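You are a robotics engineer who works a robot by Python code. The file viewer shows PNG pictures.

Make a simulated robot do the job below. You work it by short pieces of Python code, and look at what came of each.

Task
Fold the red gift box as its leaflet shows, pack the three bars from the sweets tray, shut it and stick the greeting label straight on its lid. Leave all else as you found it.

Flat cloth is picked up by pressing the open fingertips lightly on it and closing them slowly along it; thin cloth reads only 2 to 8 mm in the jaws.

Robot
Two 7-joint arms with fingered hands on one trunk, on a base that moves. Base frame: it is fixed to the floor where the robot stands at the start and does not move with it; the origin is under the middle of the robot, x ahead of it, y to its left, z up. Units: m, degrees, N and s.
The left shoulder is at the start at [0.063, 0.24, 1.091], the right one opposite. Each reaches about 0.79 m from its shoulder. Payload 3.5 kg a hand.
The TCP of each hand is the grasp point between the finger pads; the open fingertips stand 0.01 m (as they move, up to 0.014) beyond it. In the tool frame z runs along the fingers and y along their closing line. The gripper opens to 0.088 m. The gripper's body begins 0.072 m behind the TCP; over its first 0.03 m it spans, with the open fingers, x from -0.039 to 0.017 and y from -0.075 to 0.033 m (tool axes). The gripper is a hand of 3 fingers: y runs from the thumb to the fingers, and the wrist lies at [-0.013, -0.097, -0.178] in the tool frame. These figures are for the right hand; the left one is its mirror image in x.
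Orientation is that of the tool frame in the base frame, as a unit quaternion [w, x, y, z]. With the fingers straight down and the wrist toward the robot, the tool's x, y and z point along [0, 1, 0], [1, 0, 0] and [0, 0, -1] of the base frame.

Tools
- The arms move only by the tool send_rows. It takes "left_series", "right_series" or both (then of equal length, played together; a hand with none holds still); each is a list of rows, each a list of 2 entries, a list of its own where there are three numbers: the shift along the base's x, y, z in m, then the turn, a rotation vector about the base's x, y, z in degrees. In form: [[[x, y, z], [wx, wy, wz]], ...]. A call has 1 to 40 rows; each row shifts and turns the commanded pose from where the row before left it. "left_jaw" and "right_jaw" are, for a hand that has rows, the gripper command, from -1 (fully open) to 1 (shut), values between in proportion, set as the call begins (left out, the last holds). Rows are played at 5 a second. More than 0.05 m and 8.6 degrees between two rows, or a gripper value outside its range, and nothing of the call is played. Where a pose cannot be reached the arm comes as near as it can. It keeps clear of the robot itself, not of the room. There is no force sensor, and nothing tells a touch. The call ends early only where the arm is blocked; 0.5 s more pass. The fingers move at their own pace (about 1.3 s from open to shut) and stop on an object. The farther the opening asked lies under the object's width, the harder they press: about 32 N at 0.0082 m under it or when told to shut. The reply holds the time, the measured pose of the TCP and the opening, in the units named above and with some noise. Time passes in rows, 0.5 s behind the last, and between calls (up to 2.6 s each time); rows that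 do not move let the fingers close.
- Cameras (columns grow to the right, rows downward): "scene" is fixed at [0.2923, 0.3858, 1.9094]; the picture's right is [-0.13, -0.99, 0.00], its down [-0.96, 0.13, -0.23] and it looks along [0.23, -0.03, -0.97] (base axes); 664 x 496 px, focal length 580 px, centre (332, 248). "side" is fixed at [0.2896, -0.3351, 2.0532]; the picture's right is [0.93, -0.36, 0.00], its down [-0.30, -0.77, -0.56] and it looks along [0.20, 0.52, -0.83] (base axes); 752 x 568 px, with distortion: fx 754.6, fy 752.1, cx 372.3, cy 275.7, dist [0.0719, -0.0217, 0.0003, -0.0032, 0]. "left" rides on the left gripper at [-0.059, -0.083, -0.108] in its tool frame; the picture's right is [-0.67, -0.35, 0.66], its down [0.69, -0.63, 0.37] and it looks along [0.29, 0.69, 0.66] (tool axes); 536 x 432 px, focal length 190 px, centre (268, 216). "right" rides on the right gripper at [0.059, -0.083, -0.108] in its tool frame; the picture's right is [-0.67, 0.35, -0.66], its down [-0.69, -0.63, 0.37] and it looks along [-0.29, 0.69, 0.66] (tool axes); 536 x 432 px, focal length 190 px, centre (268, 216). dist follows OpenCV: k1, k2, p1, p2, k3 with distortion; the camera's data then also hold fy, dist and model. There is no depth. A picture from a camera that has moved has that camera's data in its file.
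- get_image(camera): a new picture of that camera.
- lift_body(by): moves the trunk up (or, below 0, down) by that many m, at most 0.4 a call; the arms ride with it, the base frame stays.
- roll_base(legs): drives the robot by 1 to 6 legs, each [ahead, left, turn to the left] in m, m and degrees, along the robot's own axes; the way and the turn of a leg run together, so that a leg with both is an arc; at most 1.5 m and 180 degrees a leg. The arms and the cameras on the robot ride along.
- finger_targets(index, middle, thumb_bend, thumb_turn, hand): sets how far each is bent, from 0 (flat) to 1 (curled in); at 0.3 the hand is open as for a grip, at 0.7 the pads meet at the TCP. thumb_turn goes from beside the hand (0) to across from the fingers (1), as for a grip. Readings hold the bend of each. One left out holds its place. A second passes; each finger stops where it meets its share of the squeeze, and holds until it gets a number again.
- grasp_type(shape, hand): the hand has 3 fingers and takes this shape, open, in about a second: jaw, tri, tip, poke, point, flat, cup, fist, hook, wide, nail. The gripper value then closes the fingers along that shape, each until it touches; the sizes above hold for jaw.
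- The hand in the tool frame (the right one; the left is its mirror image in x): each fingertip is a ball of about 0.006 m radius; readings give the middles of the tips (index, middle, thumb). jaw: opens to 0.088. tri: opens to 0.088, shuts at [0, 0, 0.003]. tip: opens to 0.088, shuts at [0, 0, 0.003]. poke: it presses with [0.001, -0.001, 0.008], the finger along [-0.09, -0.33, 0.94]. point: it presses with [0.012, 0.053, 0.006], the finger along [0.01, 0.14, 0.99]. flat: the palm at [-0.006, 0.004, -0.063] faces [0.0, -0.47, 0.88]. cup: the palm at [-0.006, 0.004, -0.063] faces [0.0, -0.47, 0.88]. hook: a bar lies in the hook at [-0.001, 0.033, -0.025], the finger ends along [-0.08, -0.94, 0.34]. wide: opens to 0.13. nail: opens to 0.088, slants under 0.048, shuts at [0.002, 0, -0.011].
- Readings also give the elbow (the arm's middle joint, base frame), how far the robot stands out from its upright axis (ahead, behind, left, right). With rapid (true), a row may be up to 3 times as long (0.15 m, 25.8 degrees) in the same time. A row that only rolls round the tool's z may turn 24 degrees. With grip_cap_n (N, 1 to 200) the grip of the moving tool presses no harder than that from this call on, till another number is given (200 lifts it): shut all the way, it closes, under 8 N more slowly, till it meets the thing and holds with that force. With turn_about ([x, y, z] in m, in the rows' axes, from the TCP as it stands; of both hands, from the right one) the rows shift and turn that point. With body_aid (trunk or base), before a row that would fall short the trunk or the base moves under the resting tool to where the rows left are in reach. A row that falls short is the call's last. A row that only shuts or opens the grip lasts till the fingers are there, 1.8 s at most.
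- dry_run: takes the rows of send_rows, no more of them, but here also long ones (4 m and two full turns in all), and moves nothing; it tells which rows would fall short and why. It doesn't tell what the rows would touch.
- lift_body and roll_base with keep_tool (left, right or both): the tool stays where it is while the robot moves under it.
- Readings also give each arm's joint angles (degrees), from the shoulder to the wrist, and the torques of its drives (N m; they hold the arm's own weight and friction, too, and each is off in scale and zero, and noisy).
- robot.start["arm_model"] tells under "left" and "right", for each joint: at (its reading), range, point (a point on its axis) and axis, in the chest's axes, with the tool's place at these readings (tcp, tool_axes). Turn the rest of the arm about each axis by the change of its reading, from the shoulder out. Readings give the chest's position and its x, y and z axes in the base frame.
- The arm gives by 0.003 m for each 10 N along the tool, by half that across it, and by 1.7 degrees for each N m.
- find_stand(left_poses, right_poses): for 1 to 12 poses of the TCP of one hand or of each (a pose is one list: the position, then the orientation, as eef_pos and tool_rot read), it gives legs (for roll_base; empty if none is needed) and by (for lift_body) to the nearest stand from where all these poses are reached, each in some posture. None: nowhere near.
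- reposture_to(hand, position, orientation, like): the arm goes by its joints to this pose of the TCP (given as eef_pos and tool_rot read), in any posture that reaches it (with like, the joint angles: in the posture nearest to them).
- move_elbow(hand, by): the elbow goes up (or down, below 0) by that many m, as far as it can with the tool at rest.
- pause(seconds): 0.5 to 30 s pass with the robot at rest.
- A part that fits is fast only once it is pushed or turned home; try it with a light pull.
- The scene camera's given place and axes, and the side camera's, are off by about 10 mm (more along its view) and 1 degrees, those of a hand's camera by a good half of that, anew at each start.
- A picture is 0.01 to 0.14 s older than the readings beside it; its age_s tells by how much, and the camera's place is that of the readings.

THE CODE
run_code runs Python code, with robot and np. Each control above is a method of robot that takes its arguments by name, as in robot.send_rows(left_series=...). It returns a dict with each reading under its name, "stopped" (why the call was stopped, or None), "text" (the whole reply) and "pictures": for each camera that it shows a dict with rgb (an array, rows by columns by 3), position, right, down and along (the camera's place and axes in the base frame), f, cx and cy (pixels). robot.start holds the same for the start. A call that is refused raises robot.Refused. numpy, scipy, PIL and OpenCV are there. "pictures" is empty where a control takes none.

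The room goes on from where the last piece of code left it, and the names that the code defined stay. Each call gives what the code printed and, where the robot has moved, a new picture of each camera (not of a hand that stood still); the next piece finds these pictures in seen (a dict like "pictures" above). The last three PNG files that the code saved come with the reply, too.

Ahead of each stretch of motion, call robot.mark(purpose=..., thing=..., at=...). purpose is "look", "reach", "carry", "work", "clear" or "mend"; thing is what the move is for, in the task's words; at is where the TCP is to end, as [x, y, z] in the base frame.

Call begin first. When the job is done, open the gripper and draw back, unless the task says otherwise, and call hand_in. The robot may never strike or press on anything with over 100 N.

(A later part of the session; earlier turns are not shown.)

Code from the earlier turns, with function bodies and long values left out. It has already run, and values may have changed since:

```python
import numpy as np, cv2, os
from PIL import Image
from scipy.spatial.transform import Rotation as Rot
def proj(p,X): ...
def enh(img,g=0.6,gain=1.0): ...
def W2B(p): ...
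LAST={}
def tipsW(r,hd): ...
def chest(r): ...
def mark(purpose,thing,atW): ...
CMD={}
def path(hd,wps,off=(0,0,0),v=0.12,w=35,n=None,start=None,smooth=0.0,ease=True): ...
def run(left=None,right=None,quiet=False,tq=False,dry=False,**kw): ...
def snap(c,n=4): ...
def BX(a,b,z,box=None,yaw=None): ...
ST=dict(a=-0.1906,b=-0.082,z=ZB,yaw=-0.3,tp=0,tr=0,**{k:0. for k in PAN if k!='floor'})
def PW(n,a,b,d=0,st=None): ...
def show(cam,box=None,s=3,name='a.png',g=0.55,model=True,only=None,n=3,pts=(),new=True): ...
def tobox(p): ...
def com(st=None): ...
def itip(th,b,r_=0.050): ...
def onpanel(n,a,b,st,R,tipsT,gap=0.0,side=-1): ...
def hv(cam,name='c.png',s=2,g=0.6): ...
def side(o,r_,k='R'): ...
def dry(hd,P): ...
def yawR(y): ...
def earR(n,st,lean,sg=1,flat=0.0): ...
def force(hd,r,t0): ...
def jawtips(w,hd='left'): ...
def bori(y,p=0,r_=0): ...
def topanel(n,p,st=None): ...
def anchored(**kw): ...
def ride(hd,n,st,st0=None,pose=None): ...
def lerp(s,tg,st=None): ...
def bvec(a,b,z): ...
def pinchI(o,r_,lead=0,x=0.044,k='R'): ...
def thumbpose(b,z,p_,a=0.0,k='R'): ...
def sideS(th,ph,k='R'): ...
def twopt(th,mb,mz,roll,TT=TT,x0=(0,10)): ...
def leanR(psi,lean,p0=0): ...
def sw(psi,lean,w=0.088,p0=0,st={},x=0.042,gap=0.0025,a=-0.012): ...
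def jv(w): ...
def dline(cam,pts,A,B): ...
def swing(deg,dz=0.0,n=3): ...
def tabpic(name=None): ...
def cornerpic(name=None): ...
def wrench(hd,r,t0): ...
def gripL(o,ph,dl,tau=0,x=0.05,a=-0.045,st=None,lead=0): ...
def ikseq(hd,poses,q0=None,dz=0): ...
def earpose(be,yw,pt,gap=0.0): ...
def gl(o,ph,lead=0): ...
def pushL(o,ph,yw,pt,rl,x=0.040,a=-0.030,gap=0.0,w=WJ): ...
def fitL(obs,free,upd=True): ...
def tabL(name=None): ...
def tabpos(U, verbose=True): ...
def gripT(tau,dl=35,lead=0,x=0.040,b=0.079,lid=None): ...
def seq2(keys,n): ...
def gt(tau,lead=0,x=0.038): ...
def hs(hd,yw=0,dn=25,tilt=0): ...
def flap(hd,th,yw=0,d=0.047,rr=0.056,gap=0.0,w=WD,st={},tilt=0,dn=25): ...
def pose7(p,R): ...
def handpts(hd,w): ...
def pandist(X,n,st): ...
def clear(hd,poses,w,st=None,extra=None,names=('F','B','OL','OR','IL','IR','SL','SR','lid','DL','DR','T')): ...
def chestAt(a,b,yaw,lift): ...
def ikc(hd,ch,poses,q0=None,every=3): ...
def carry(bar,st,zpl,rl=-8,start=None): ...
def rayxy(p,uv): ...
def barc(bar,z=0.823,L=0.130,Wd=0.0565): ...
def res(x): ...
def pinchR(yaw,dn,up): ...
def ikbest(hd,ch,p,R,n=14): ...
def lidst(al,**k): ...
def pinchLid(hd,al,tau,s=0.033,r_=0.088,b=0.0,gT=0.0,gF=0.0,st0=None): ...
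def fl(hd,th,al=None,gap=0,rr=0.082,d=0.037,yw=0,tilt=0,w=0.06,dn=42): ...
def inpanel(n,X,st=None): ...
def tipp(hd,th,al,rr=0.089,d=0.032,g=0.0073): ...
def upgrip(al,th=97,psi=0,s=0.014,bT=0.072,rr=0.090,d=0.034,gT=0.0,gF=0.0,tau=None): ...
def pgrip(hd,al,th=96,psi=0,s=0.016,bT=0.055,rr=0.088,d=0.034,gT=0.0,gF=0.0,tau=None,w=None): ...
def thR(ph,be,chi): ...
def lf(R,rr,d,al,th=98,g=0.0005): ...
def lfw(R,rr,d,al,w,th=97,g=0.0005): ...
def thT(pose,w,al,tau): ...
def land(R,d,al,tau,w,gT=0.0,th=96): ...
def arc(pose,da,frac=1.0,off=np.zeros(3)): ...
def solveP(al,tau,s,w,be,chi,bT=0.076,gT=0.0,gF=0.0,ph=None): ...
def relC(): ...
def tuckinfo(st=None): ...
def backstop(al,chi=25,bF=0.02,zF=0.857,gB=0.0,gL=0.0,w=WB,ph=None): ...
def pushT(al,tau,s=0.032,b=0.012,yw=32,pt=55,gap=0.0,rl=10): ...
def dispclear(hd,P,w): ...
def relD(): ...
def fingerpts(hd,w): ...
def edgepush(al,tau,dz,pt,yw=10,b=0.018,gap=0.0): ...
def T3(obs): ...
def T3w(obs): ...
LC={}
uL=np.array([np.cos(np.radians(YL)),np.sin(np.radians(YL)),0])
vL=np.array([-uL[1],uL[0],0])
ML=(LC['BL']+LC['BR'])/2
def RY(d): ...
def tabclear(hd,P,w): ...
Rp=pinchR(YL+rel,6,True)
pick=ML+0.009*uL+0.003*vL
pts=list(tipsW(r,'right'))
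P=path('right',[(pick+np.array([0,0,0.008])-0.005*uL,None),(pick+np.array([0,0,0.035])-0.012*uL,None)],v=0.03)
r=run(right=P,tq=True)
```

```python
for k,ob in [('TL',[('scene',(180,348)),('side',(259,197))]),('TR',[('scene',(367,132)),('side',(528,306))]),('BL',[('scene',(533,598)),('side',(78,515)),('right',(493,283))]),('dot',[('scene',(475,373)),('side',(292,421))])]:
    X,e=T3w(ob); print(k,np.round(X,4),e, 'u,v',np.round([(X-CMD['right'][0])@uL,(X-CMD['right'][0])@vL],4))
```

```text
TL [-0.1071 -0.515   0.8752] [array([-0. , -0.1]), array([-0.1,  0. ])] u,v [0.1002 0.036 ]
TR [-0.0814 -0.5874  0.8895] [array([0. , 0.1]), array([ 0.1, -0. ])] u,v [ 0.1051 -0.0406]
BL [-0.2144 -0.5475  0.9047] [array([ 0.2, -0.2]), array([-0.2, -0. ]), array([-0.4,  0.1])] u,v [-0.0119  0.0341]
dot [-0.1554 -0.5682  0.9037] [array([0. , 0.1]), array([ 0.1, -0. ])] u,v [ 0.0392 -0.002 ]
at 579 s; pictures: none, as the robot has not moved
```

```python
def RX(d): return Rot.from_euler('x',d,degrees=True).as_matrix()
def Rlab(tilt,roll=11,dy=0): return yawR(ST['yaw']+dy)@RY(tilt)@RX(roll)@pinchR(25.3,6,True)
ch=chest(LAST['r'])
def lidz(a): # top surface of the lid at box a
    p1=tobox(PW('lid',0.1385,0)); p2=tobox(PW('lid',0.2735,0)); return p1[2]+(a-p1[0])*(p2[2]-p1[2])/(p2[0]-p1[0])+0.0005
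print(tobox(PW('lid',0.1385,0)),tobox(PW('lid',0.2735,0)))
for t in (5,10,15,20):
  for z in (0.895,0.905):
    pl=BX(-0.038,-0.017,z); R=Rlab(t)
    print(t,z,tabclear('right',[(pl,R)],0.002),np.round(pl+R@np.array([-0.013,-0.097,-0.178]),3)); clear('right',[(pl,R)],0.002)
P=path('right',[(CMD['right'][0]+[0,0.02,0.045],None),(BX(-0.035,-0.017,0.955),Rlab(10)),(BX(-0.038,-0.017,0.9),Rlab(15))],v=0.12,smooth=0.3); ikc('right',ch,P,every=5)
F_,Tt=jawtips(0.072,'left'); print(F_,Tt)
RL=CMD['left'][1]
for a_,b_ in [(0.052,-0.02),(0.0,-0.02),(-0.04,-0.02),(0.052,-0.05)]:
    pin=BX(a_,b_,lidz(a_)+0.006)-RL@Tt
    Pl=path('left',[(pin+[0,0,0.03],None),(pin,None)]); print(a_,b_,np.round(pin,3)); ikc('left',ch,Pl,every=50); clear('left',Pl,0.072)
```

```text
[ 7.37796029e-02 -2.40311702e-17  8.70867155e-01] [-6.09175193e-02 -1.24741921e-17  8.61829163e-01]
5 0.895 [-0.026  0.    17.   ] [-0.243 -0.356  0.816]
right {'F': '4@0/13', 'lid': '11@0/12', 'T': '12@0/12'}
5 0.905 [-0.019  0.    17.   ] [-0.243 -0.356  0.826]
right {'F': '11@0/13', 'lid': '20@0/12', 'T': '21@0/12'}
10 0.895 [-1.1e-02  0.0e+00  1.7e+01] [-0.249 -0.358  0.831]
right {'F': '7@0/12', 'lid': '13@0/12', 'T': '14@0/12'}
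10 0.905 [-3.0e-03  0.0e+00  1.7e+01] [-0.249 -0.358  0.841]
right {'F': '15@0/13', 'lid': '23@0/12', 'T': '24@0/12'}
15 0.895 [5.0e-03 0.0e+00 1.7e+01] [-0.253 -0.36   0.847]
right {'F': '10@0/12', 'lid': '15@0/11', 'T': '17@0/12'}
15 0.905 [1.4e-02 0.0e+00 1.7e+01] [-0.253 -0.36   0.857]
right {'F': '19@0/12', 'lid': '25@0/11', 'T': '27@0/12'}
20 0.895 [ 0.02  0.   17.  ] [-0.257 -0.361  0.863]
right {'F': '12@0/12', 'lid': '16@0/10', 'T': '19@0/11'}
20 0.905 [ 0.03  0.   17.  ] [-0.257 -0.361  0.873]
right {'F': '22@0/12', 'lid': '26@0/10', 'T': '29@0/11'}
   0 [ -4  22   8  98 -40  59  43] e0.0000 m 44 elb [-0.61 -0.7   0.88] wr [-0.32 -0.71  0.84]
   5 [ -1  19   2 107 -41  43  51] e0.0000 m 37 elb [-0.6  -0.68  0.87] wr [-0.31 -0.64  0.88]
   10 [  7   9  -8 104 -44  30  52] e0.0000 m 31 elb [-0.56 -0.61  0.85] wr [-0.29 -0.53  0.88]
   15 [ 16  -6 -12  92 -46  23  47] e0.0000 m 17 elb [-0.52 -0.53  0.86] wr [-0.26 -0.42  0.89]
   20 [ 21 -16  -9  79 -46  25  40] e0.0000 m 7 elb [-0.51 -0.48  0.88] wr [-0.25 -0.36  0.87]
   22 [ 20 -16  -8  76 -46  26  38] e0.0002 m 6 elb [-0.51 -0.48  0.88] wr [-0.25 -0.36  0.85]
[array([-0.005,  0.042,  0.003]), array([0.009, 0.042, 0.003])] [ 0.    -0.042  0.001]
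0.052 -0.02 [ 0.026 -0.2    0.87 ]
   0 [ 68  46 -65  71  89 -32  74] e0.0000 m 69 elb [-0.38  0.07  1.08] wr [-0.13 -0.06  1.02]
   4 [ 69  33 -62  50  99 -32  55] e0.0000 m 47 elb [-0.35  0.    1.06] wr [-0.09 -0.08  0.99]
left {'B': '16@4/10', 'lid': '-3@4/10'}
0.0 -0.02 [-0.023 -0.215  0.867]
   0 [ 67  48 -65  76  84 -32  80] e0.0001 m 68 elb [-0.38  0.07  1.08] wr [-0.14 -0.06  1.02]
   4 [ 66  41 -67  71  76 -29  84] e0.0000 m 64 elb [-0.37  0.05  1.06] wr [-0.14 -0.1   0.99]
left {'B': '-1@3/5', 'lid': '-3@4/10'}
-0.04 -0.02 [-0.062 -0.227  0.864]
   0 [ 66  49 -65  78  82 -32  82] e0.0000 m 65 elb [-0.39  0.08  1.08] wr [-0.15 -0.06  1.02]
   5 [ 62  45 -65  84  61 -33 100] e0.0000 m 60 elb [-0.39  0.07  1.05] wr [-0.18 -0.11  0.98]
left {'F': '27@5/10', 'B': '6@1/5', 'SL': '40@5/16', 'lid': '-8@4/6', 'T': '15@5/10'}
0.052 -0.05 [ 0.035 -0.229  0.87 ]
   0 [ 68  47 -65  73  87 -32  75] e0.0000 m 69 elb [-0.38  0.07  1.08] wr [-0.13 -0.06  1.02]
   6 [ 71  28 -62  45  97 -32  56] e0.0000 m 43 elb [-0.34 -0.02  1.06] wr [-0.08 -0.11  0.99]
left {'B': '16@6/10', 'lid': '-3@6/10'}
at 579 s; pictures: none, as the robot has not moved
```

```python
hov=BX(-0.036,-0.017,0.958)
P=path('right',[(CMD['right'][0]+[0,0.012,0.05],None),(hov,Rlab(9))],v=0.11,smooth=0.35)
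ready=BX(0.052,0.04,0.925)-RL@Tt
Pl=path('left',[(ready,None)],n=10)
print(len(P),tabclear('right',P,0.002),dispclear('right',P,0.002)); clear('right',P,0.002); clear('left',Pl,0.072); ikc('right',ch,P,every=7); ikc('left',ch,Pl,every=50)
mark('carry','greeting label',hov)
r=run(left=Pl,right=P)
show('scene',(280,190,430,330),s=7,name='a.png',model=False,n=1,g=0.7)
show('side',(290,240,450,400),s=6,name='b.png',model=False,n=1,g=0.7)
show('left',(170,200,536,432),s=3,name='c.png',model=False,n=1,g=0.7)
```

```text
23 [ 0.043 22.    17.   ] [ 0.022 16.    17.   ]
right {}
left {'B': '19@0/5', 'lid': '20@0/5'}
   0 [ -4  22   8  98 -40  60  43] e0.0000 m 44 elb [-0.61 -0.7   0.88] wr [-0.32 -0.71  0.84]
   7 [  0  17   0 107 -41  40  52] e0.0000 m 36 elb [-0.59 -0.67  0.86] wr [-0.31 -0.62  0.88]
   14 [ 11   3 -11 100 -45  26  50] e0.0000 m 25 elb [-0.54 -0.58  0.85] wr [-0.27 -0.48  0.89]
   21 [ 21 -14 -10  84 -46  24  41] e0.0000 m 9 elb [-0.51 -0.48  0.88] wr [-0.25 -0.37  0.89]
   22 [ 22 -16  -9  82 -46  25  40] e0.0000 m 7 elb [-0.51 -0.48  0.88] wr [-0.25 -0.36  0.89]
   0 [ 67  49 -65  75  88 -32  75] e0.0000 m 69 elb [-0.39  0.08  1.08] wr [-0.14 -0.05  1.02]
   9 [ 69  45 -60  63 102 -37  59] e0.0001 m 60 elb [-0.37  0.06  1.08] wr [-0.1  -0.03  1.04]
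L t585.2 p[ 0.0073 -0.1449  0.9167] ypr[ 25.6 -13.6 -48.2] w0.0734 err[-1.8 -2.2 -2.4] 0.3deg
   q [ 69  46 -61  65  99 -37  63] elb [-0.38  0.07  1.08] bend [0.38, 0.37, 0.36, 0.98] tips [[0.0479, -0.1392, 0.9114], [0.0447, -0.131, 0.9003], [-0.0339, -0.1582, 0.9216]]
R t585.2 p[-0.0985 -0.236   0.9581] ypr[41.  80.5 13.3] w0.0000 err[ 0.1 -1.7  0.1] 0.4deg
   q [ 34  12 -42  84  57  34 -39] elb [-0.43 -0.59  0.89] bend [0.7, 0.7, 0.7, 1.0] tips [[-0.0971, -0.2318, 0.9616], [-0.0888, -0.2405, 0.9597], [-0.0966, -0.2351, 0.954]]
at 585 s; pictures: scene, right, left, side, a.png, b.png, c.png
```

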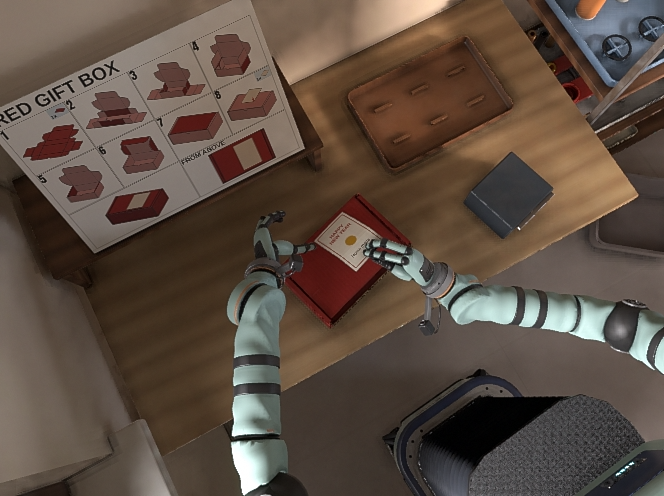

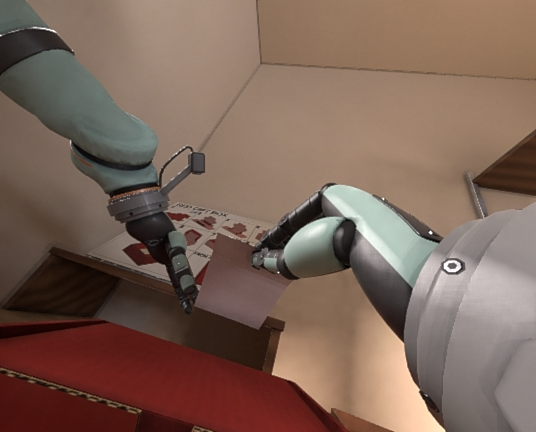

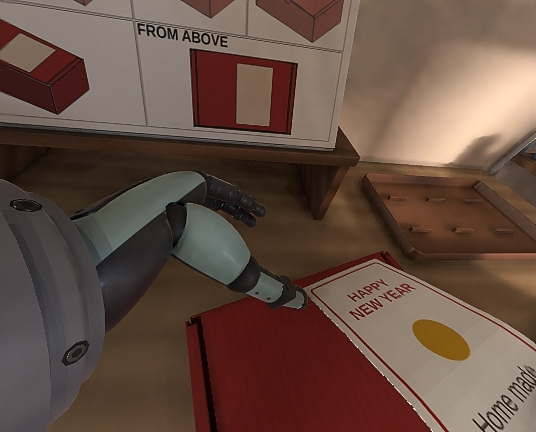

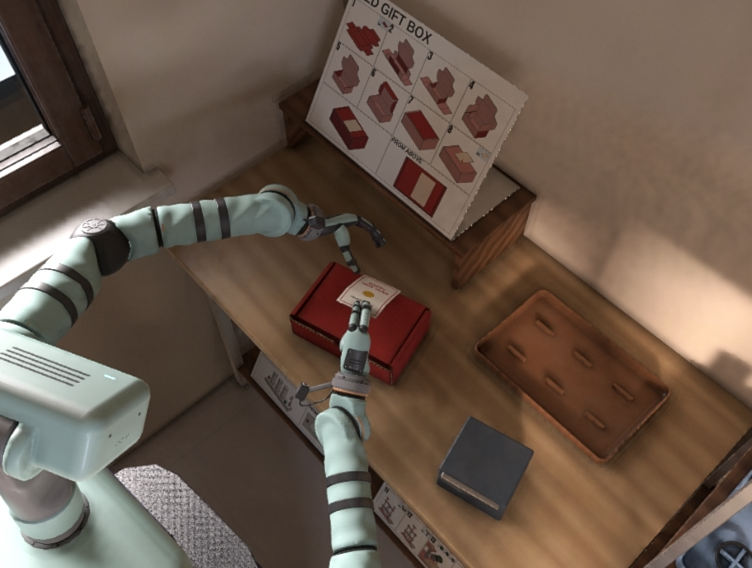

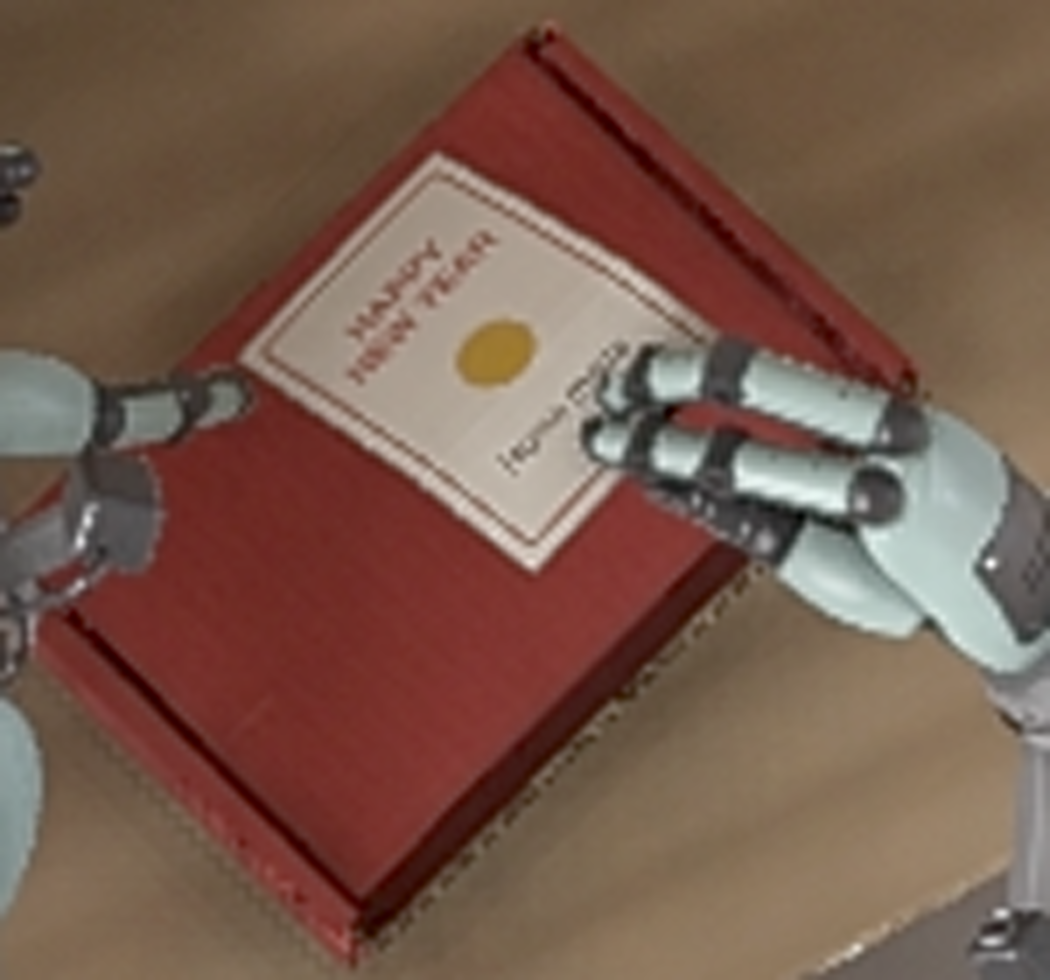

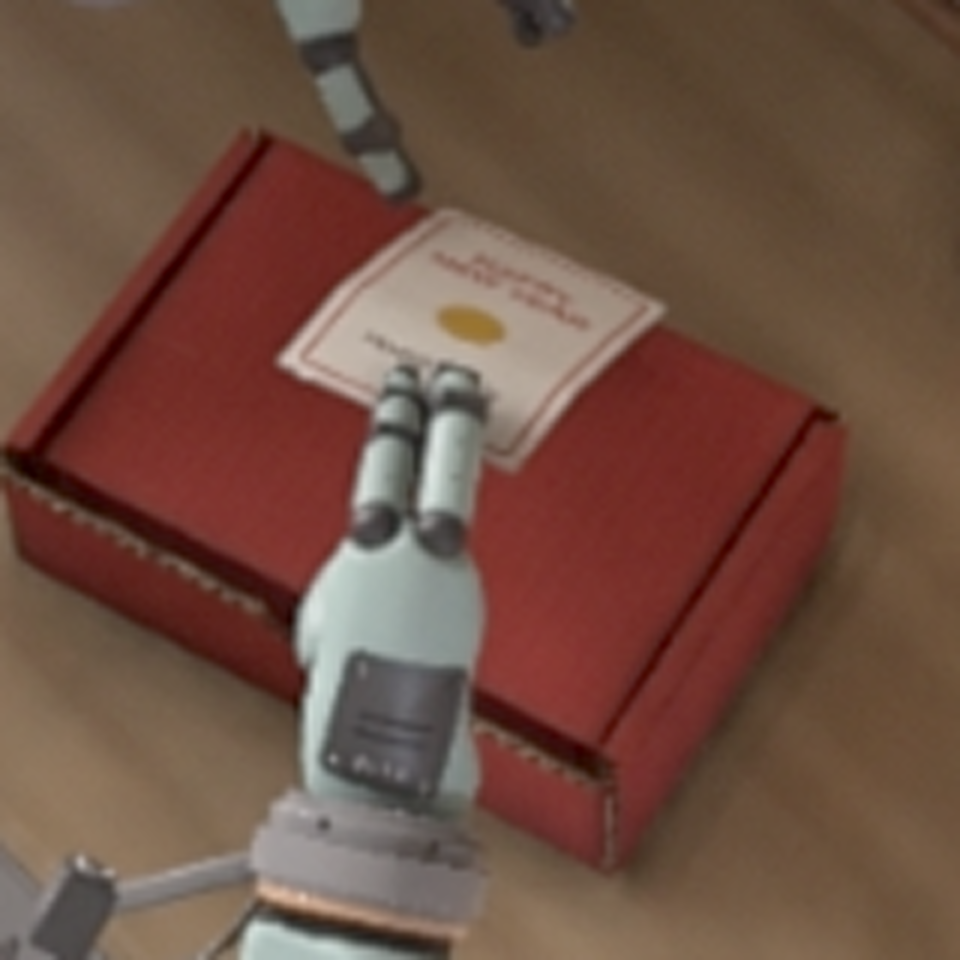

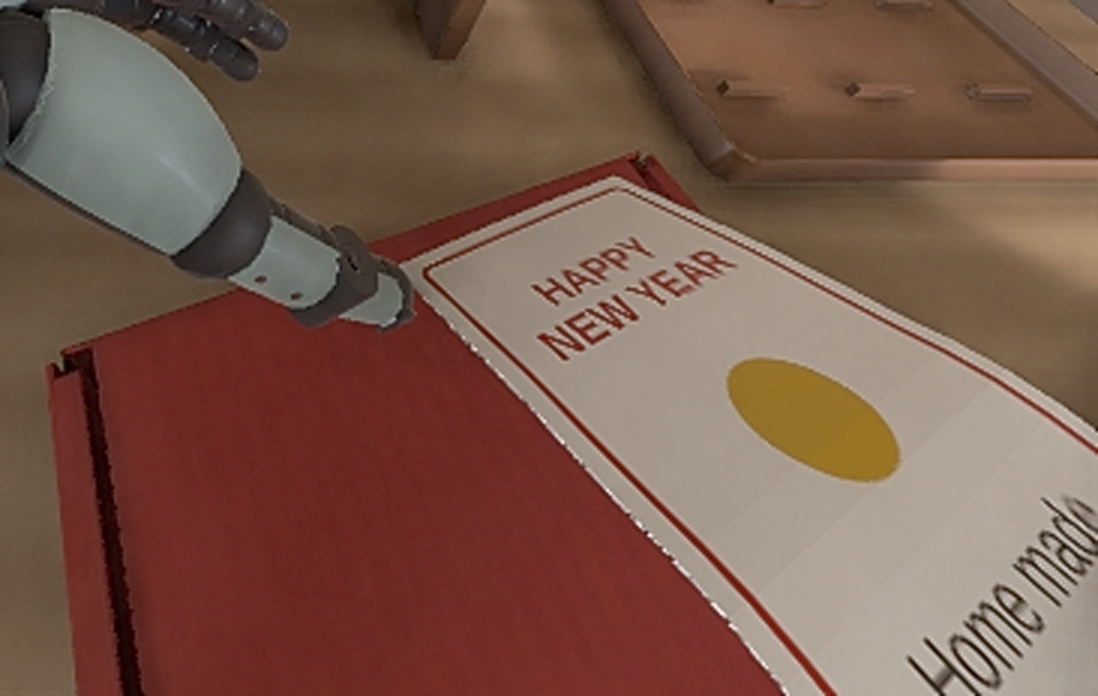

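```python
show('right',(170,210,330,350),s=6,name='a.png',model=False,n=1,g=0.7)
CO={}
for k,ob in [('TL',[('scene',(237,361)),('side',(437,207))]),('TR',[('scene',(437,151)),('side',(668,306))]),('TR3',[('scene',(437,151)),('side',(668,306)),('left',(615,176))]),('BL',[('scene',(535,577)),('side',(277,360))]),('dot',[('scene',(497,353)),('side',(470,325))])]:
    X,e=T3w(ob); CO[k]=X; print(k,np.round(tobox(X),4),e)
print('tcp',tobox(CMD['right'][0]))
r=robot.get_image('left'); print(r['text'][:1500])
```

```text
TL [0.057  0.0264 0.9082] [array([0.1, 0.6]), array([ 0.5, -0.3])]
TR [ 0.0609 -0.0521  0.9073] [array([0. , 0.1]), array([ 0.1, -0. ])]
TR3 [ 0.0607 -0.052   0.9065] [array([0. , 0.3]), array([-0. ,  0.2]), array([-0.1, -0.9])]
BL [-0.0432  0.021   0.9604] [array([-0. , -0.3]), array([-0.3,  0.1])]
dot [ 0.0048 -0.0159  0.9441] [array([0. , 0.2]), array([ 0.2, -0.1])]
tcp [-0.036 -0.017  0.958]
Traceback (most recent call last):
  File "code314", line 6, in <module>
    r=robot.get_image('left'); print(r['text'][:1500])
TypeError: Robot.__getattr__.<locals>.call() takes 0 positional arguments but 1 was given
at 585 s; pictures: a.png
```

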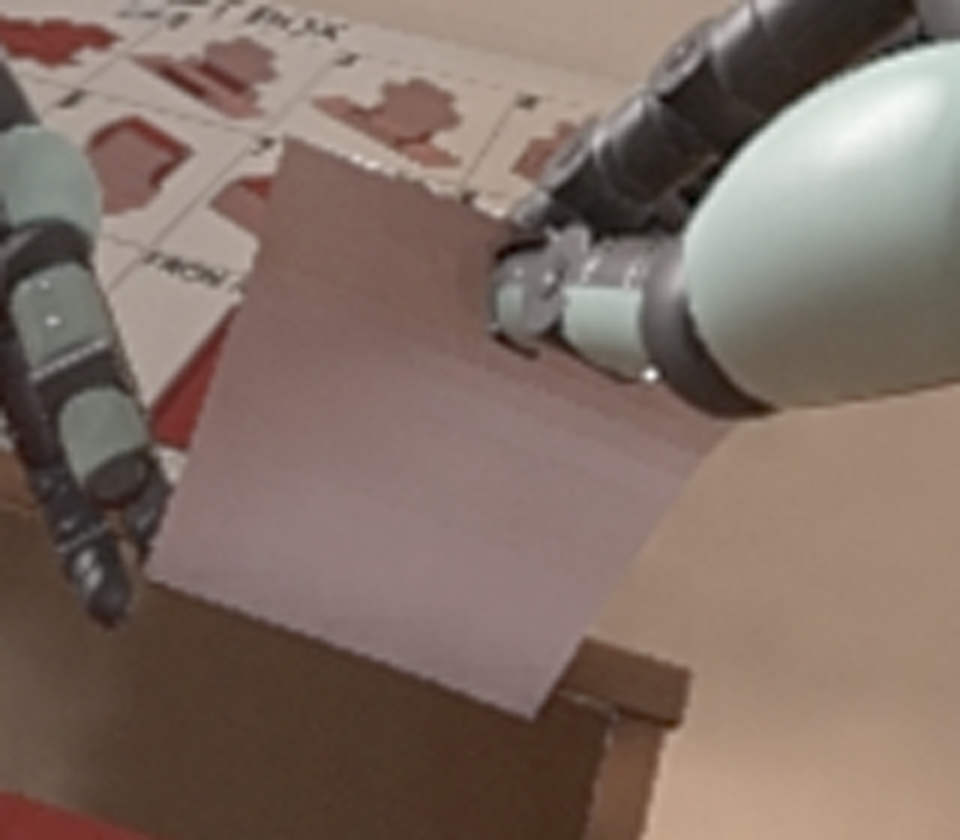

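```python
from scipy.ndimage import map_coordinates, gaussian_filter1d
def edgefit(p,A,B,ch=lambda c:c[...,1],sign=0,half=0.005,n=30,t0=0.08,t1=0.92):
    """A,B box-frame 3D ends; returns offset of both ends (to the left of A->B, horizontal)"""
    A=np.array(A,float);B=np.array(B,float); d=B-A; nrm=np.array([-d[1],d[0],0]); nrm/=np.linalg.norm(nrm)
    im=ch(p['rgb'].astype(float)); s=np.linspace(-half,half,81); T_=np.linspace(t0,t1,n); o=[]
    for t in T_:
        pr=0
        for dt in (-0.01,0,0.01):
            X=np.array([W2B(BX(*(A+(t+dt)*d+si*nrm))) for si in s]); uv=proj(p,X); pr=pr+map_coordinates(im,[uv[:,1],uv[:,0]],order=1)
        g=gaussian_filter1d(pr,4,order=1,mode='nearest'); g=np.abs(g) if sign==0 else sign*g
        o.append(s[g.argmax()])
    o=np.array(o); keep=np.ones(n,bool)
    for _ in range(4):
        c=np.polyfit(T_[keep],o[keep],1); e=o-np.polyval(c,T_); keep=np.abs(e)<max(0.0004,2*np.median(np.abs(e)))
    A2=A+np.polyval(c,0)*nrm; B2=B+np.polyval(c,1)*nrm; d2=B2-A2
    ang=(np.degrees(np.arctan2(d2[1],d2[0]))+45)%90-45
    return np.round(A2[:2],4),np.round(B2[:2],4),round(ang,2),int(keep.sum()),round(1000*e[keep].std(),2)
redness=lambda c:c[...,0]-c[...,1]
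PS={c:snap(c,4) for c in ('scene','side','left','right')}
for c in ('scene','side','left'):
    p=PS[c]; print(c)
    print(' hinge',edgefit(p,(0.074,-0.097,0.871),(0.074,0.097,0.871),redness,0))
    print(' Rwall out',edgefit(p,(-0.07,-0.109,0.870),(0.07,-0.109,0.870),redness,0))
    print(' lid L',edgefit(p,(-0.061,0.097,0.862),(0.074,0.097,0.871),lambda c:c[...,0],-1))
    print(' lid front',edgefit(p,(-0.061,-0.097,0.862),(-0.061,0.097,0.862),lambda c:c[...,0],-1))
    print(' label far',edgefit(p,(0.0609,-0.0521,0.9073),(0.057,0.0264,0.9080),sign=1,half=0.004))
print(robot.pause.__doc__ if hasattr(robot.pause,'__doc__') else '')
```

```text
scene
 hinge (array([ 0.0749, -0.097 ]), array([0.0769, 0.097 ]), np.float64(-0.6), 19, np.float64(0.16))
 Rwall out (array([-0.07  , -0.1083]), array([ 0.07  , -0.1095]), np.float64(-0.51), 30, np.float64(0.16))
 lid L (array([-0.061 ,  0.0996]), array([0.074 , 0.0982]), np.float64(-0.6), 27, np.float64(0.11))
 lid front (array([-0.0608, -0.097 ]), array([-0.0594,  0.097 ]), np.float64(-0.41), 21, np.float64(0.13))
 label far (array([ 0.0612, -0.0521]), array([0.0588, 0.0265]), np.float64(1.7), 30, np.float64(0.11))
side
 hinge (array([ 0.0733, -0.097 ]), array([0.0736, 0.097 ]), np.float64(-0.09), 29, np.float64(2.09))
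 Rwall out (array([-0.07  , -0.1079]), array([ 0.07  , -0.1032]), np.float64(1.95), 23, np.float64(0.73))
 lid L (array([-0.061 ,  0.1002]), array([0.074 , 0.0977]), np.float64(-1.04), 30, np.float64(0.11))
 lid front (array([-0.0607, -0.097 ]), array([-0.0595,  0.097 ]), np.float64(-0.34), 19, np.float64(0.16))
 label far (array([ 0.061 , -0.0521]), array([0.0583, 0.0265]), np.float64(2.0), 27, np.float64(0.26))
left
 hinge (array([ 0.0712, -0.097 ]), array([0.0778, 0.097 ]), np.float64(-1.96), 27, np.float64(1.68))
 Rwall out (array([-0.07  , -0.1085]), array([ 0.07  , -0.1086]), np.float64(-0.02), 29, np.float64(2.28))
 lid L (array([-0.061 ,  0.0893]), array([0.074 , 0.1019]), np.float64(5.32), 23, np.float64(1.27))
 lid front (array([-0.0561, -0.097 ]), array([-0.056,  0.097]), np.float64(-0.03), 24, np.float64(0.05))
 label far (array([ 0.0604, -0.0521]), array([0.058 , 0.0264]), np.float64(1.73), 30, np.float64(0.13))
None
at 585 s; pictures: none, as the robot has not moved
```

```python
X,e=T3w([('scene',(226,396)),('side',(392,172))]); print('thumb seen',np.round(tobox(X),4),e,'read',np.round(tobox(tipsW(LAST['r'],'left')[2]),4))
def labclear(P,prof,w=0.072):
    H,rad=handpts('left',w); prof=np.array(prof); t=np.linspace(0,1,40); S=np.array([[np.interp(ti,np.linspace(0,1,len(prof)),prof[:,0]),b,np.interp(ti,np.linspace(0,1,len(prof)),prof[:,1])] for ti in t for b in np.linspace(-0.058,0.02,20)])
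    out=[]
    for p,R in P:
        Xb=np.array([tobox(x) for x in p+H@R.T]); d=np.linalg.norm(Xb[:,None]-S[None],axis=2).min(1)-rad; out.append((round(d.min()*1000),int(d.argmin())))
    return out
h2=BX(-0.031,-0.0187,0.929); R2=Rlab(9,11,-2.7)
P=path('right',[(h2,R2)],n=7)
rdy=BX(0.060,-0.015,0.905)-RL@Tt
Pl=path('left',[(BX(0.062,0.03,0.925)-RL@Tt,None),(rdy,None)],n=7)
Pl=[CMD['left']]*2+Pl
print(labclear(Pl,[(0.0645,0.8785),(0.010,0.915),(-0.038,0.931)]), tabclear('right',P,0.002))
ch=chest(LAST['r']); ikc('right',ch,P,every=50); ikc('left',ch,Pl,every=50)
mark('carry','greeting label',h2)
r=run(left=Pl,right=P)
show('scene',(280,190,430,330),s=7,name='a.png',model=False,n=1,g=0.7)
show('side',(290,240,450,400),s=6,name=None,model=False,n=1,g=0.7)
show('right',(150,210,330,360),s=6,name='b.png',model=False,n=1,g=0.7)
show('left',(170,200,536,432),s=3,name='c.png',model=False,n=1,g=0.7)
```

```text
thumb seen [0.0488 0.0377 0.9289] [array([0. , 0.2]), array([ 0.2, -0.1])] read [0.048  0.037  0.9216]
[(30, 10), (30, 10), (30, 10), (30, 10), (26, 10), (22, 10), (18, 10), (15, 10), (12, 10)] [1.5e-02 6.0e+00 1.7e+01]
   0 [ 34  12 -42  83  56  35 -38] e0.0002 m 34 elb [-0.42 -0.58  0.9 ] wr [-0.25 -0.36  0.89]
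   6 [ 35  10 -44  76  52  42 -37] e0.0001 m 33 elb [-0.42 -0.57  0.9 ] wr [-0.25 -0.35  0.86]
   0 [ 69  46 -60  64 101 -37  61] e0.0002 m 61 elb [-0.37  0.07  1.08] wr [-0.1  -0.03  1.04]
   8 [ 72  35 -62  52  99 -35  59] e0.0001 m 50 elb [-0.35  0.01  1.07] wr [-0.08 -0.08  1.02]
L t587.4 p[ 0.0305 -0.1947  0.8998] ypr[ 25.7 -13.9 -48.3] w0.0734 err[-2.1 -1.8  0.7] 0.3deg
   q [ 72  36 -62  54  97 -35  62] elb [-0.35  0.02  1.07] bend [0.38, 0.37, 0.36, 0.98] tips [[0.0712, -0.1891, 0.8944], [0.0679, -0.181, 0.8833], [-0.0107, -0.208, 0.9048]]
R t587.4 p[-0.0956 -0.2356  0.931 ] ypr[37.8 80.1 13.5] w0.0000 err[-2.3 -1.1  2. ] 0.4deg
   q [ 34  10 -44  78  52  40 -38] elb [-0.43 -0.57  0.89] bend [0.7, 0.7, 0.7, 1.0] tips [[-0.094, -0.2315, 0.9345], [-0.0863, -0.2406, 0.9326], [-0.0938, -0.2348, 0.9269]]
at 587 s; pictures: scene, right, left, side, a.png, b.png, c.png
```

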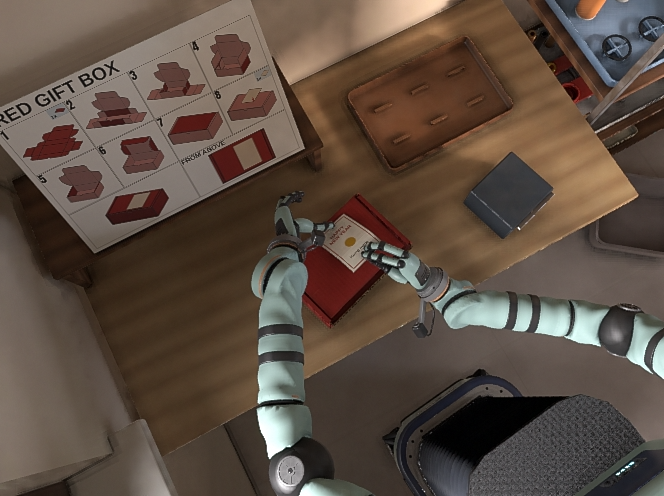

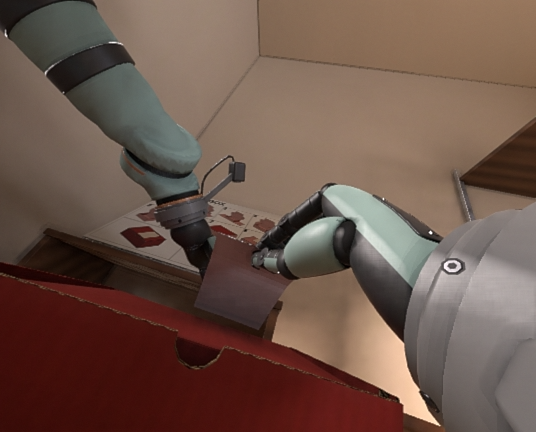

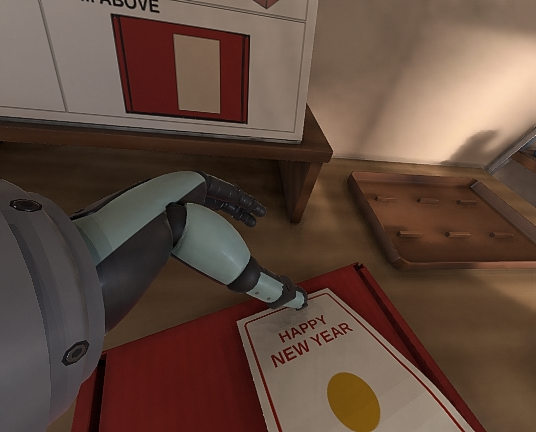

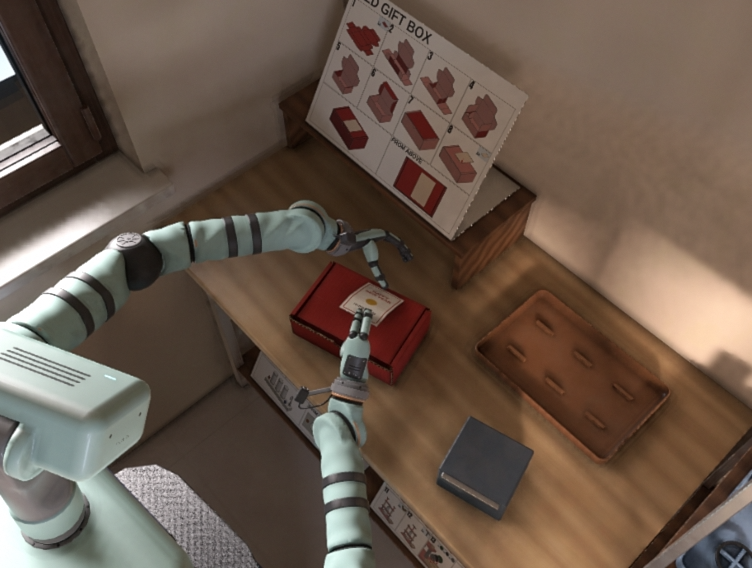

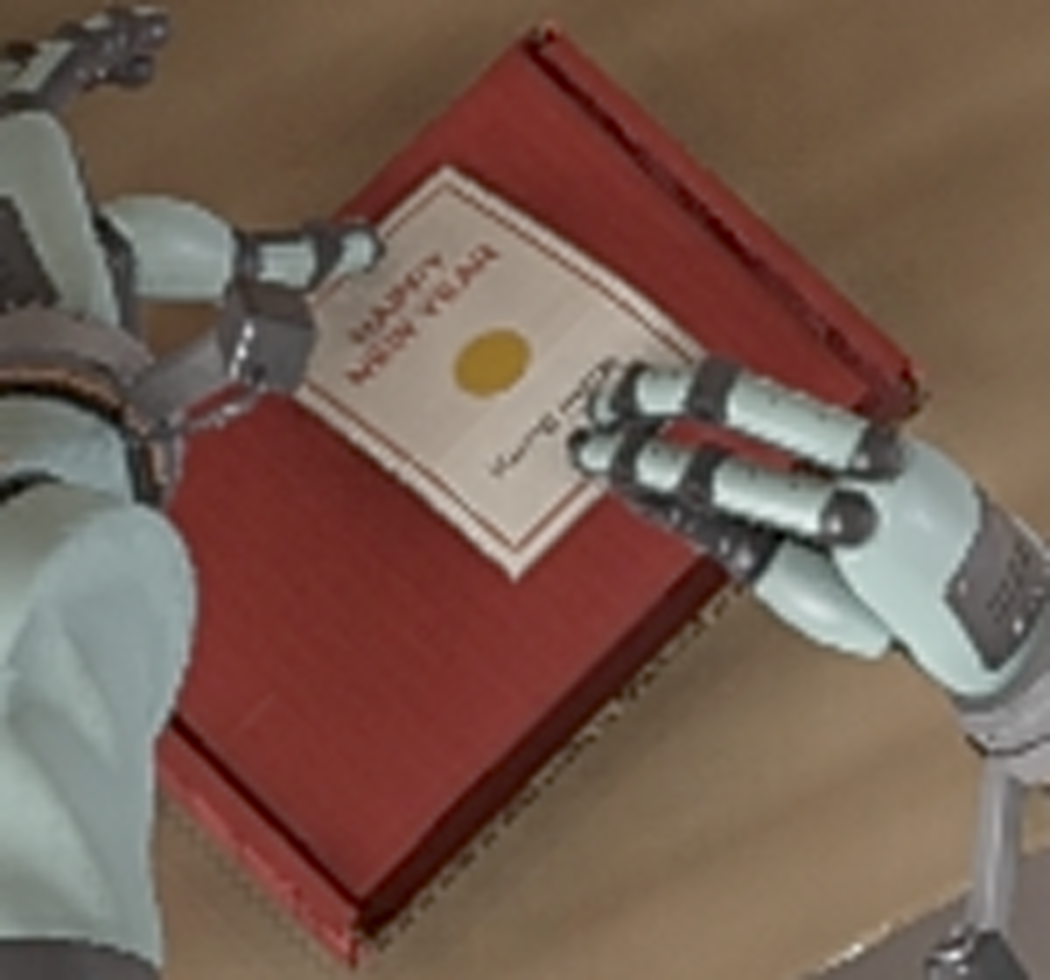

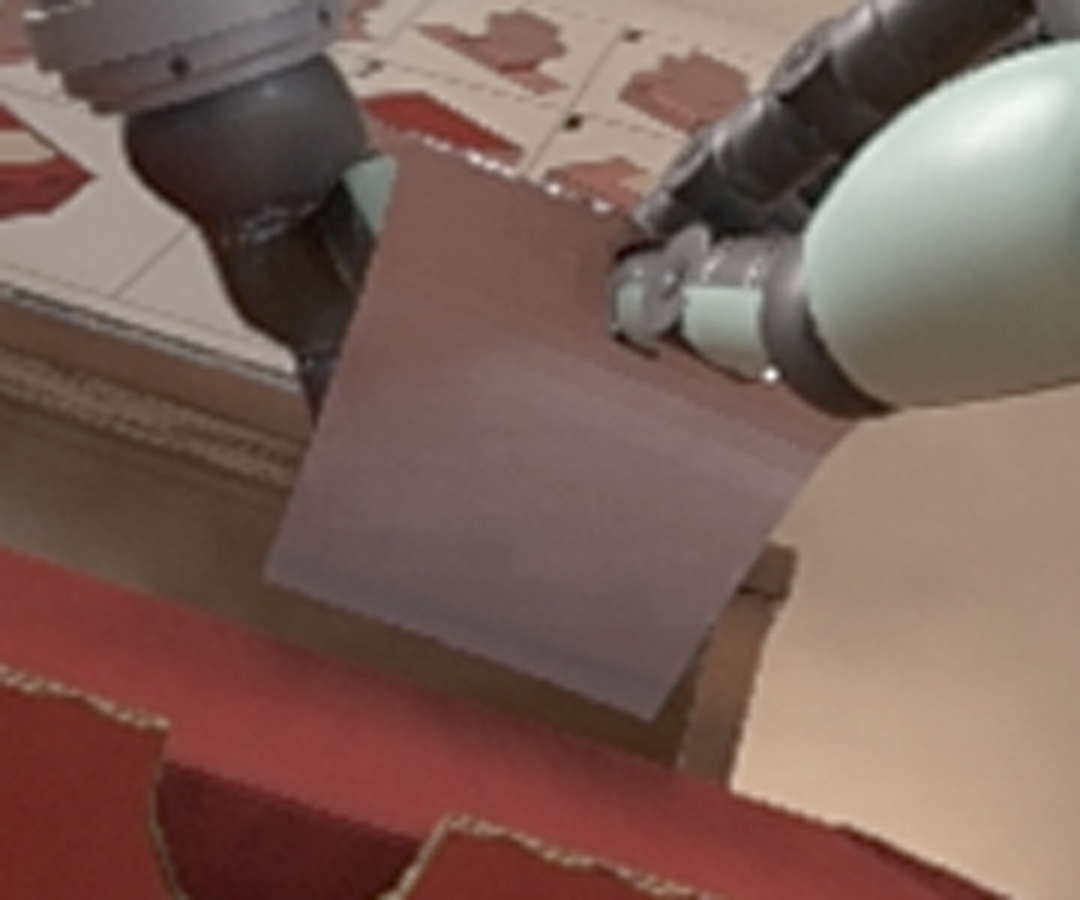

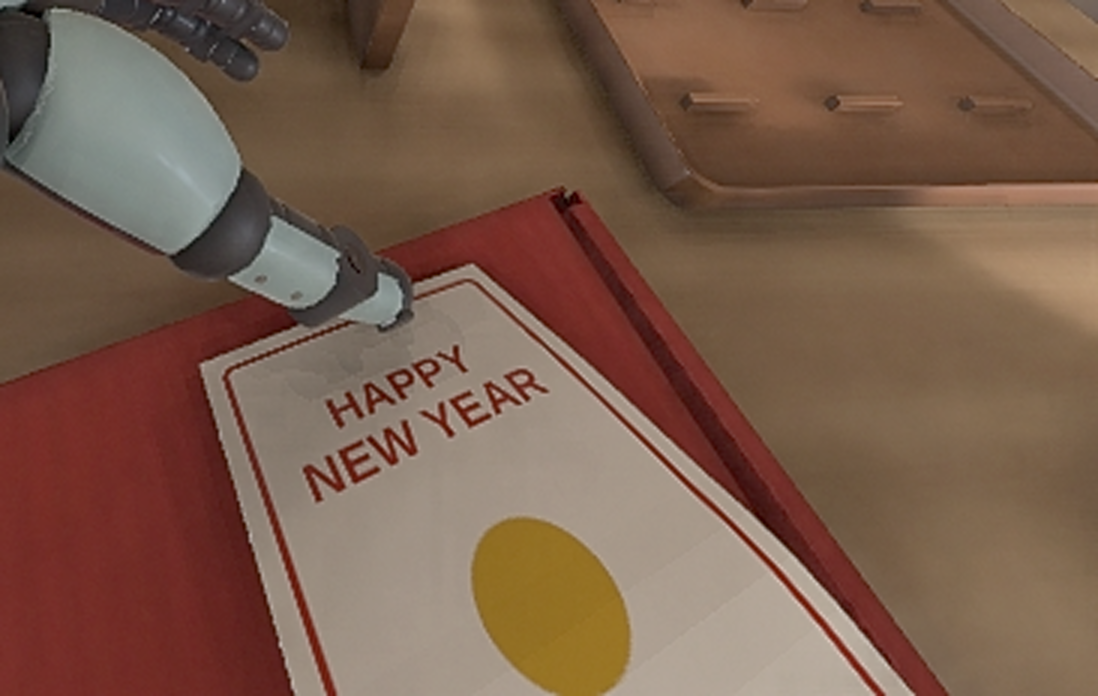

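```python
show('side',(290,240,450,400),s=6,name='a.png',model=False,n=3,g=0.7)
for k,ob in [('TL',[('left',(200,364)),('right',(264,580))]),('TR',[('left',(473,263)),('right',(652,721)),('scene',(447,164))]),('TRb',[('left',(473,263)),('scene',(447,164))]),('BL',[('scene',(517,583)),('right',(405,135))])]:
    X,e=T3w(ob); CO[k]=X; print(k,np.round(tobox(X),4),e)
pl_=snap('left',3)
def orthobox(p,z,a0,a1,b0,b1,res=0.0003,g=0.7,slope=0):
    A=np.arange(a1,a0,-res); B=np.arange(b1,b0,-res); bb,aa=np.meshgrid(B,A)
    zz=z+slope*(aa.ravel()-0.074)
    Xw=np.array([ST['a'],ST['b'],0])+np.stack([aa.ravel(),bb.ravel(),zz],1)@yawR(ST['yaw']).T
    uv=proj(p,W2B(Xw)).astype(np.float32)
    im=cv2.remap(enh(p['rgb'],g,1.0).astype(np.uint8),uv[:,0].reshape(aa.shape),uv[:,1].reshape(aa.shape),cv2.INTER_CUBIC)
    for b in np.arange(np.ceil(b0/0.02)*0.02,b1,0.02):
        x=int(round((b1-b)/res)); cv2.line(im,(x,0),(x,8),(255,255,0),1); cv2.putText(im,'%d'%round(b*1000),(x-12,20),0,0.4,(255,255,0),1)
    for a in np.arange(np.ceil(a0/0.02)*0.02,a1,0.02):
        y=int(round((a1-a)/res)); cv2.line(im,(0,y),(8,y),(255,255,0),1); cv2.putText(im,'%d'%round(a*1000),(10,y+4),0,0.4,(255,255,0),1)
    return im
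Image.fromarray(orthobox(pl_,0.871,-0.02,0.1,-0.13,0.13,0.00025)).save('b.png')
```

```text
TL [0.0637 0.0186 0.8786] [array([ 2.4, -1.2]), array([-1.6, -0.4])]
TR [ 0.0627 -0.0585  0.8762] [array([ 2.3, -1. ]), array([-1.6,  0.4]), array([-0. ,  0.2])]
TRb [ 0.0644 -0.0605  0.8683] [array([-0.1, -0.2]), array([0.1, 0.1])]
BL [-0.038   0.0189  0.9316] [array([ 0.7, -0.8]), array([-2.4, -0.5])]
at 587 s; pictures: a.png, b.png
```

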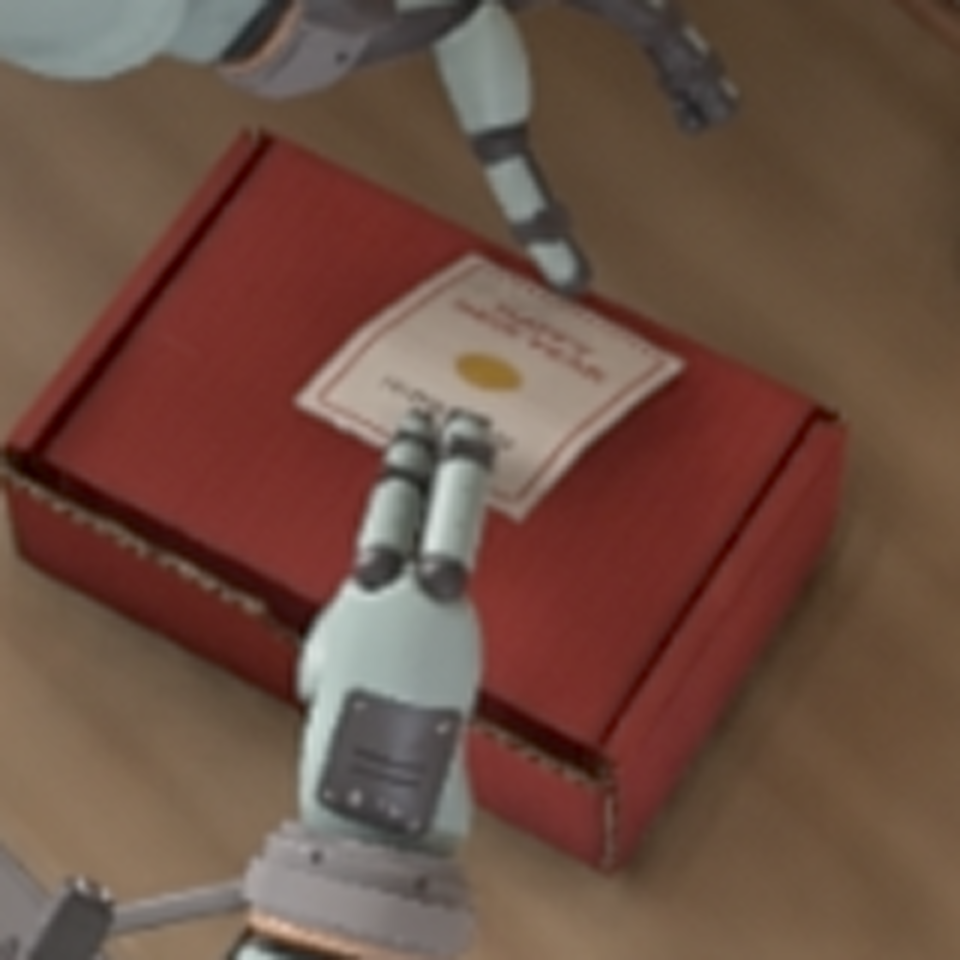

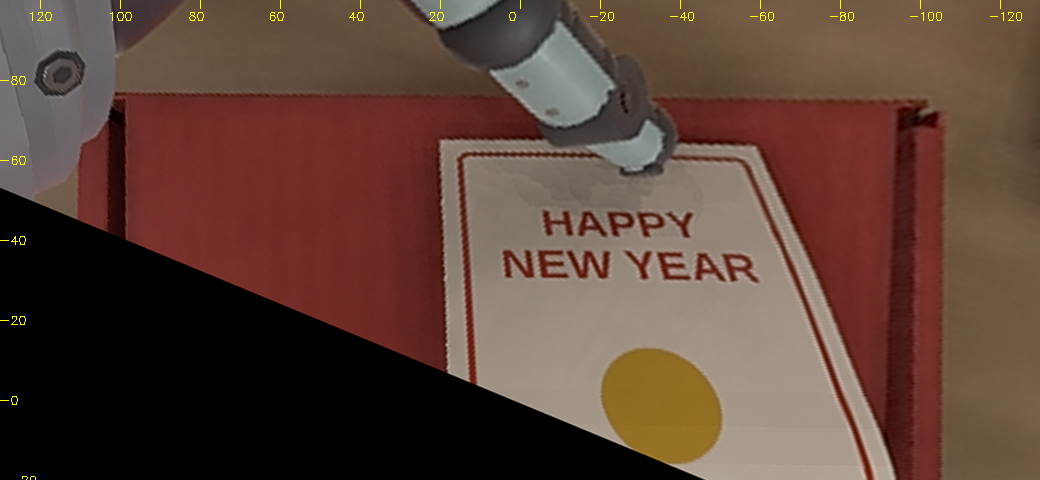

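```python
t0L=np.array(LAST['r']['left_joint torques']) if 'left_joint torques' in LAST['r'] else None
print([k for k in LAST['r'].keys() if k.startswith('left')])
h3a=BX(-0.030,-0.0182,0.923); h3=BX(-0.0352,-0.0182,0.910); R3=Rlab(12,11,-2.6)
P=path('right',[(h3a,Rlab(9,11,-2.6)),(h3,R3)],n=7)
print(tabclear('right',P,0.002)); clear('right',P,0.002)
pin=BX(0.0575,-0.018,0.8765)-RL@Tt
Pl=[CMD['left']]*2+path('left',[(pin+[0,0,0.008],None)],n=5)
Pl+=path('left',[(pin,None)],n=4,start=Pl[-1])
mark('work','greeting label: press its far edge on the lid',pin)
r0=LAST['r']
r=run(left=Pl,right=P,tq=True)
print('thumb',np.round(tobox(tipsW(r,'left')[2]),4))
show('side',(290,240,450,400),s=6,name='a.png',model=False,n=1,g=0.7)
show('right',(150,210,330,360),s=6,name='b.png',model=False,n=1,g=0.7)
show('left',(170,200,536,432),s=3,name='c.png',model=False,n=1,g=0.7)
```

```text
['left_eef_pos', 'left_tool_rot', 'left_width', 'left_shape', 'left_bend', 'left_fingertips', 'left_joint angles', 'left_joint torques', 'left_elbow', "left joints allow a turn about the tool's z of"]
[9.0e-03 3.0e+00 1.7e+01]
right {'F': '20@6/13', 'lid': '29@6/12', 'T': '30@6/12'}
L t589.9 p[ 0.0311 -0.1967  0.872 ] ypr[ 25.7 -14.  -48.2] w0.0733 err[-0.  -0.1  1.4] 0.4deg
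   q [ 70  32 -60  50  98 -34  56] elb [-0.35  0.    1.06] bend [0.38, 0.37, 0.36, 0.97] tips [[0.0717, -0.1911, 0.8665], [0.0685, -0.1829, 0.8555], [-0.0107, -0.2109, 0.8771]]
   tq [14.85, 4.03, 3.39, 1.26, 0.03, 0.03, -0.26]
R t589.9 p[-0.1002 -0.2364  0.9107] ypr[37.4 77.7 14.6] w0.0000 err[-2.7 -1.2  0.7] 0.4deg
   q [ 32  10 -44  78  53  39 -38] elb [-0.44 -0.58  0.89] bend [0.7, 0.7, 0.7, 1.0] tips [[-0.0984, -0.2322, 0.9141], [-0.0908, -0.2414, 0.9119], [-0.0985, -0.2357, 0.9065]]
   tq [7.08, -0.65, 1.81, 3.12, -0.44, 0.48, 0.1]
thumb [ 0.0549 -0.0201  0.8771]
at 590 s; pictures: scene, right, left, side, a.png, b.png, c.png
```

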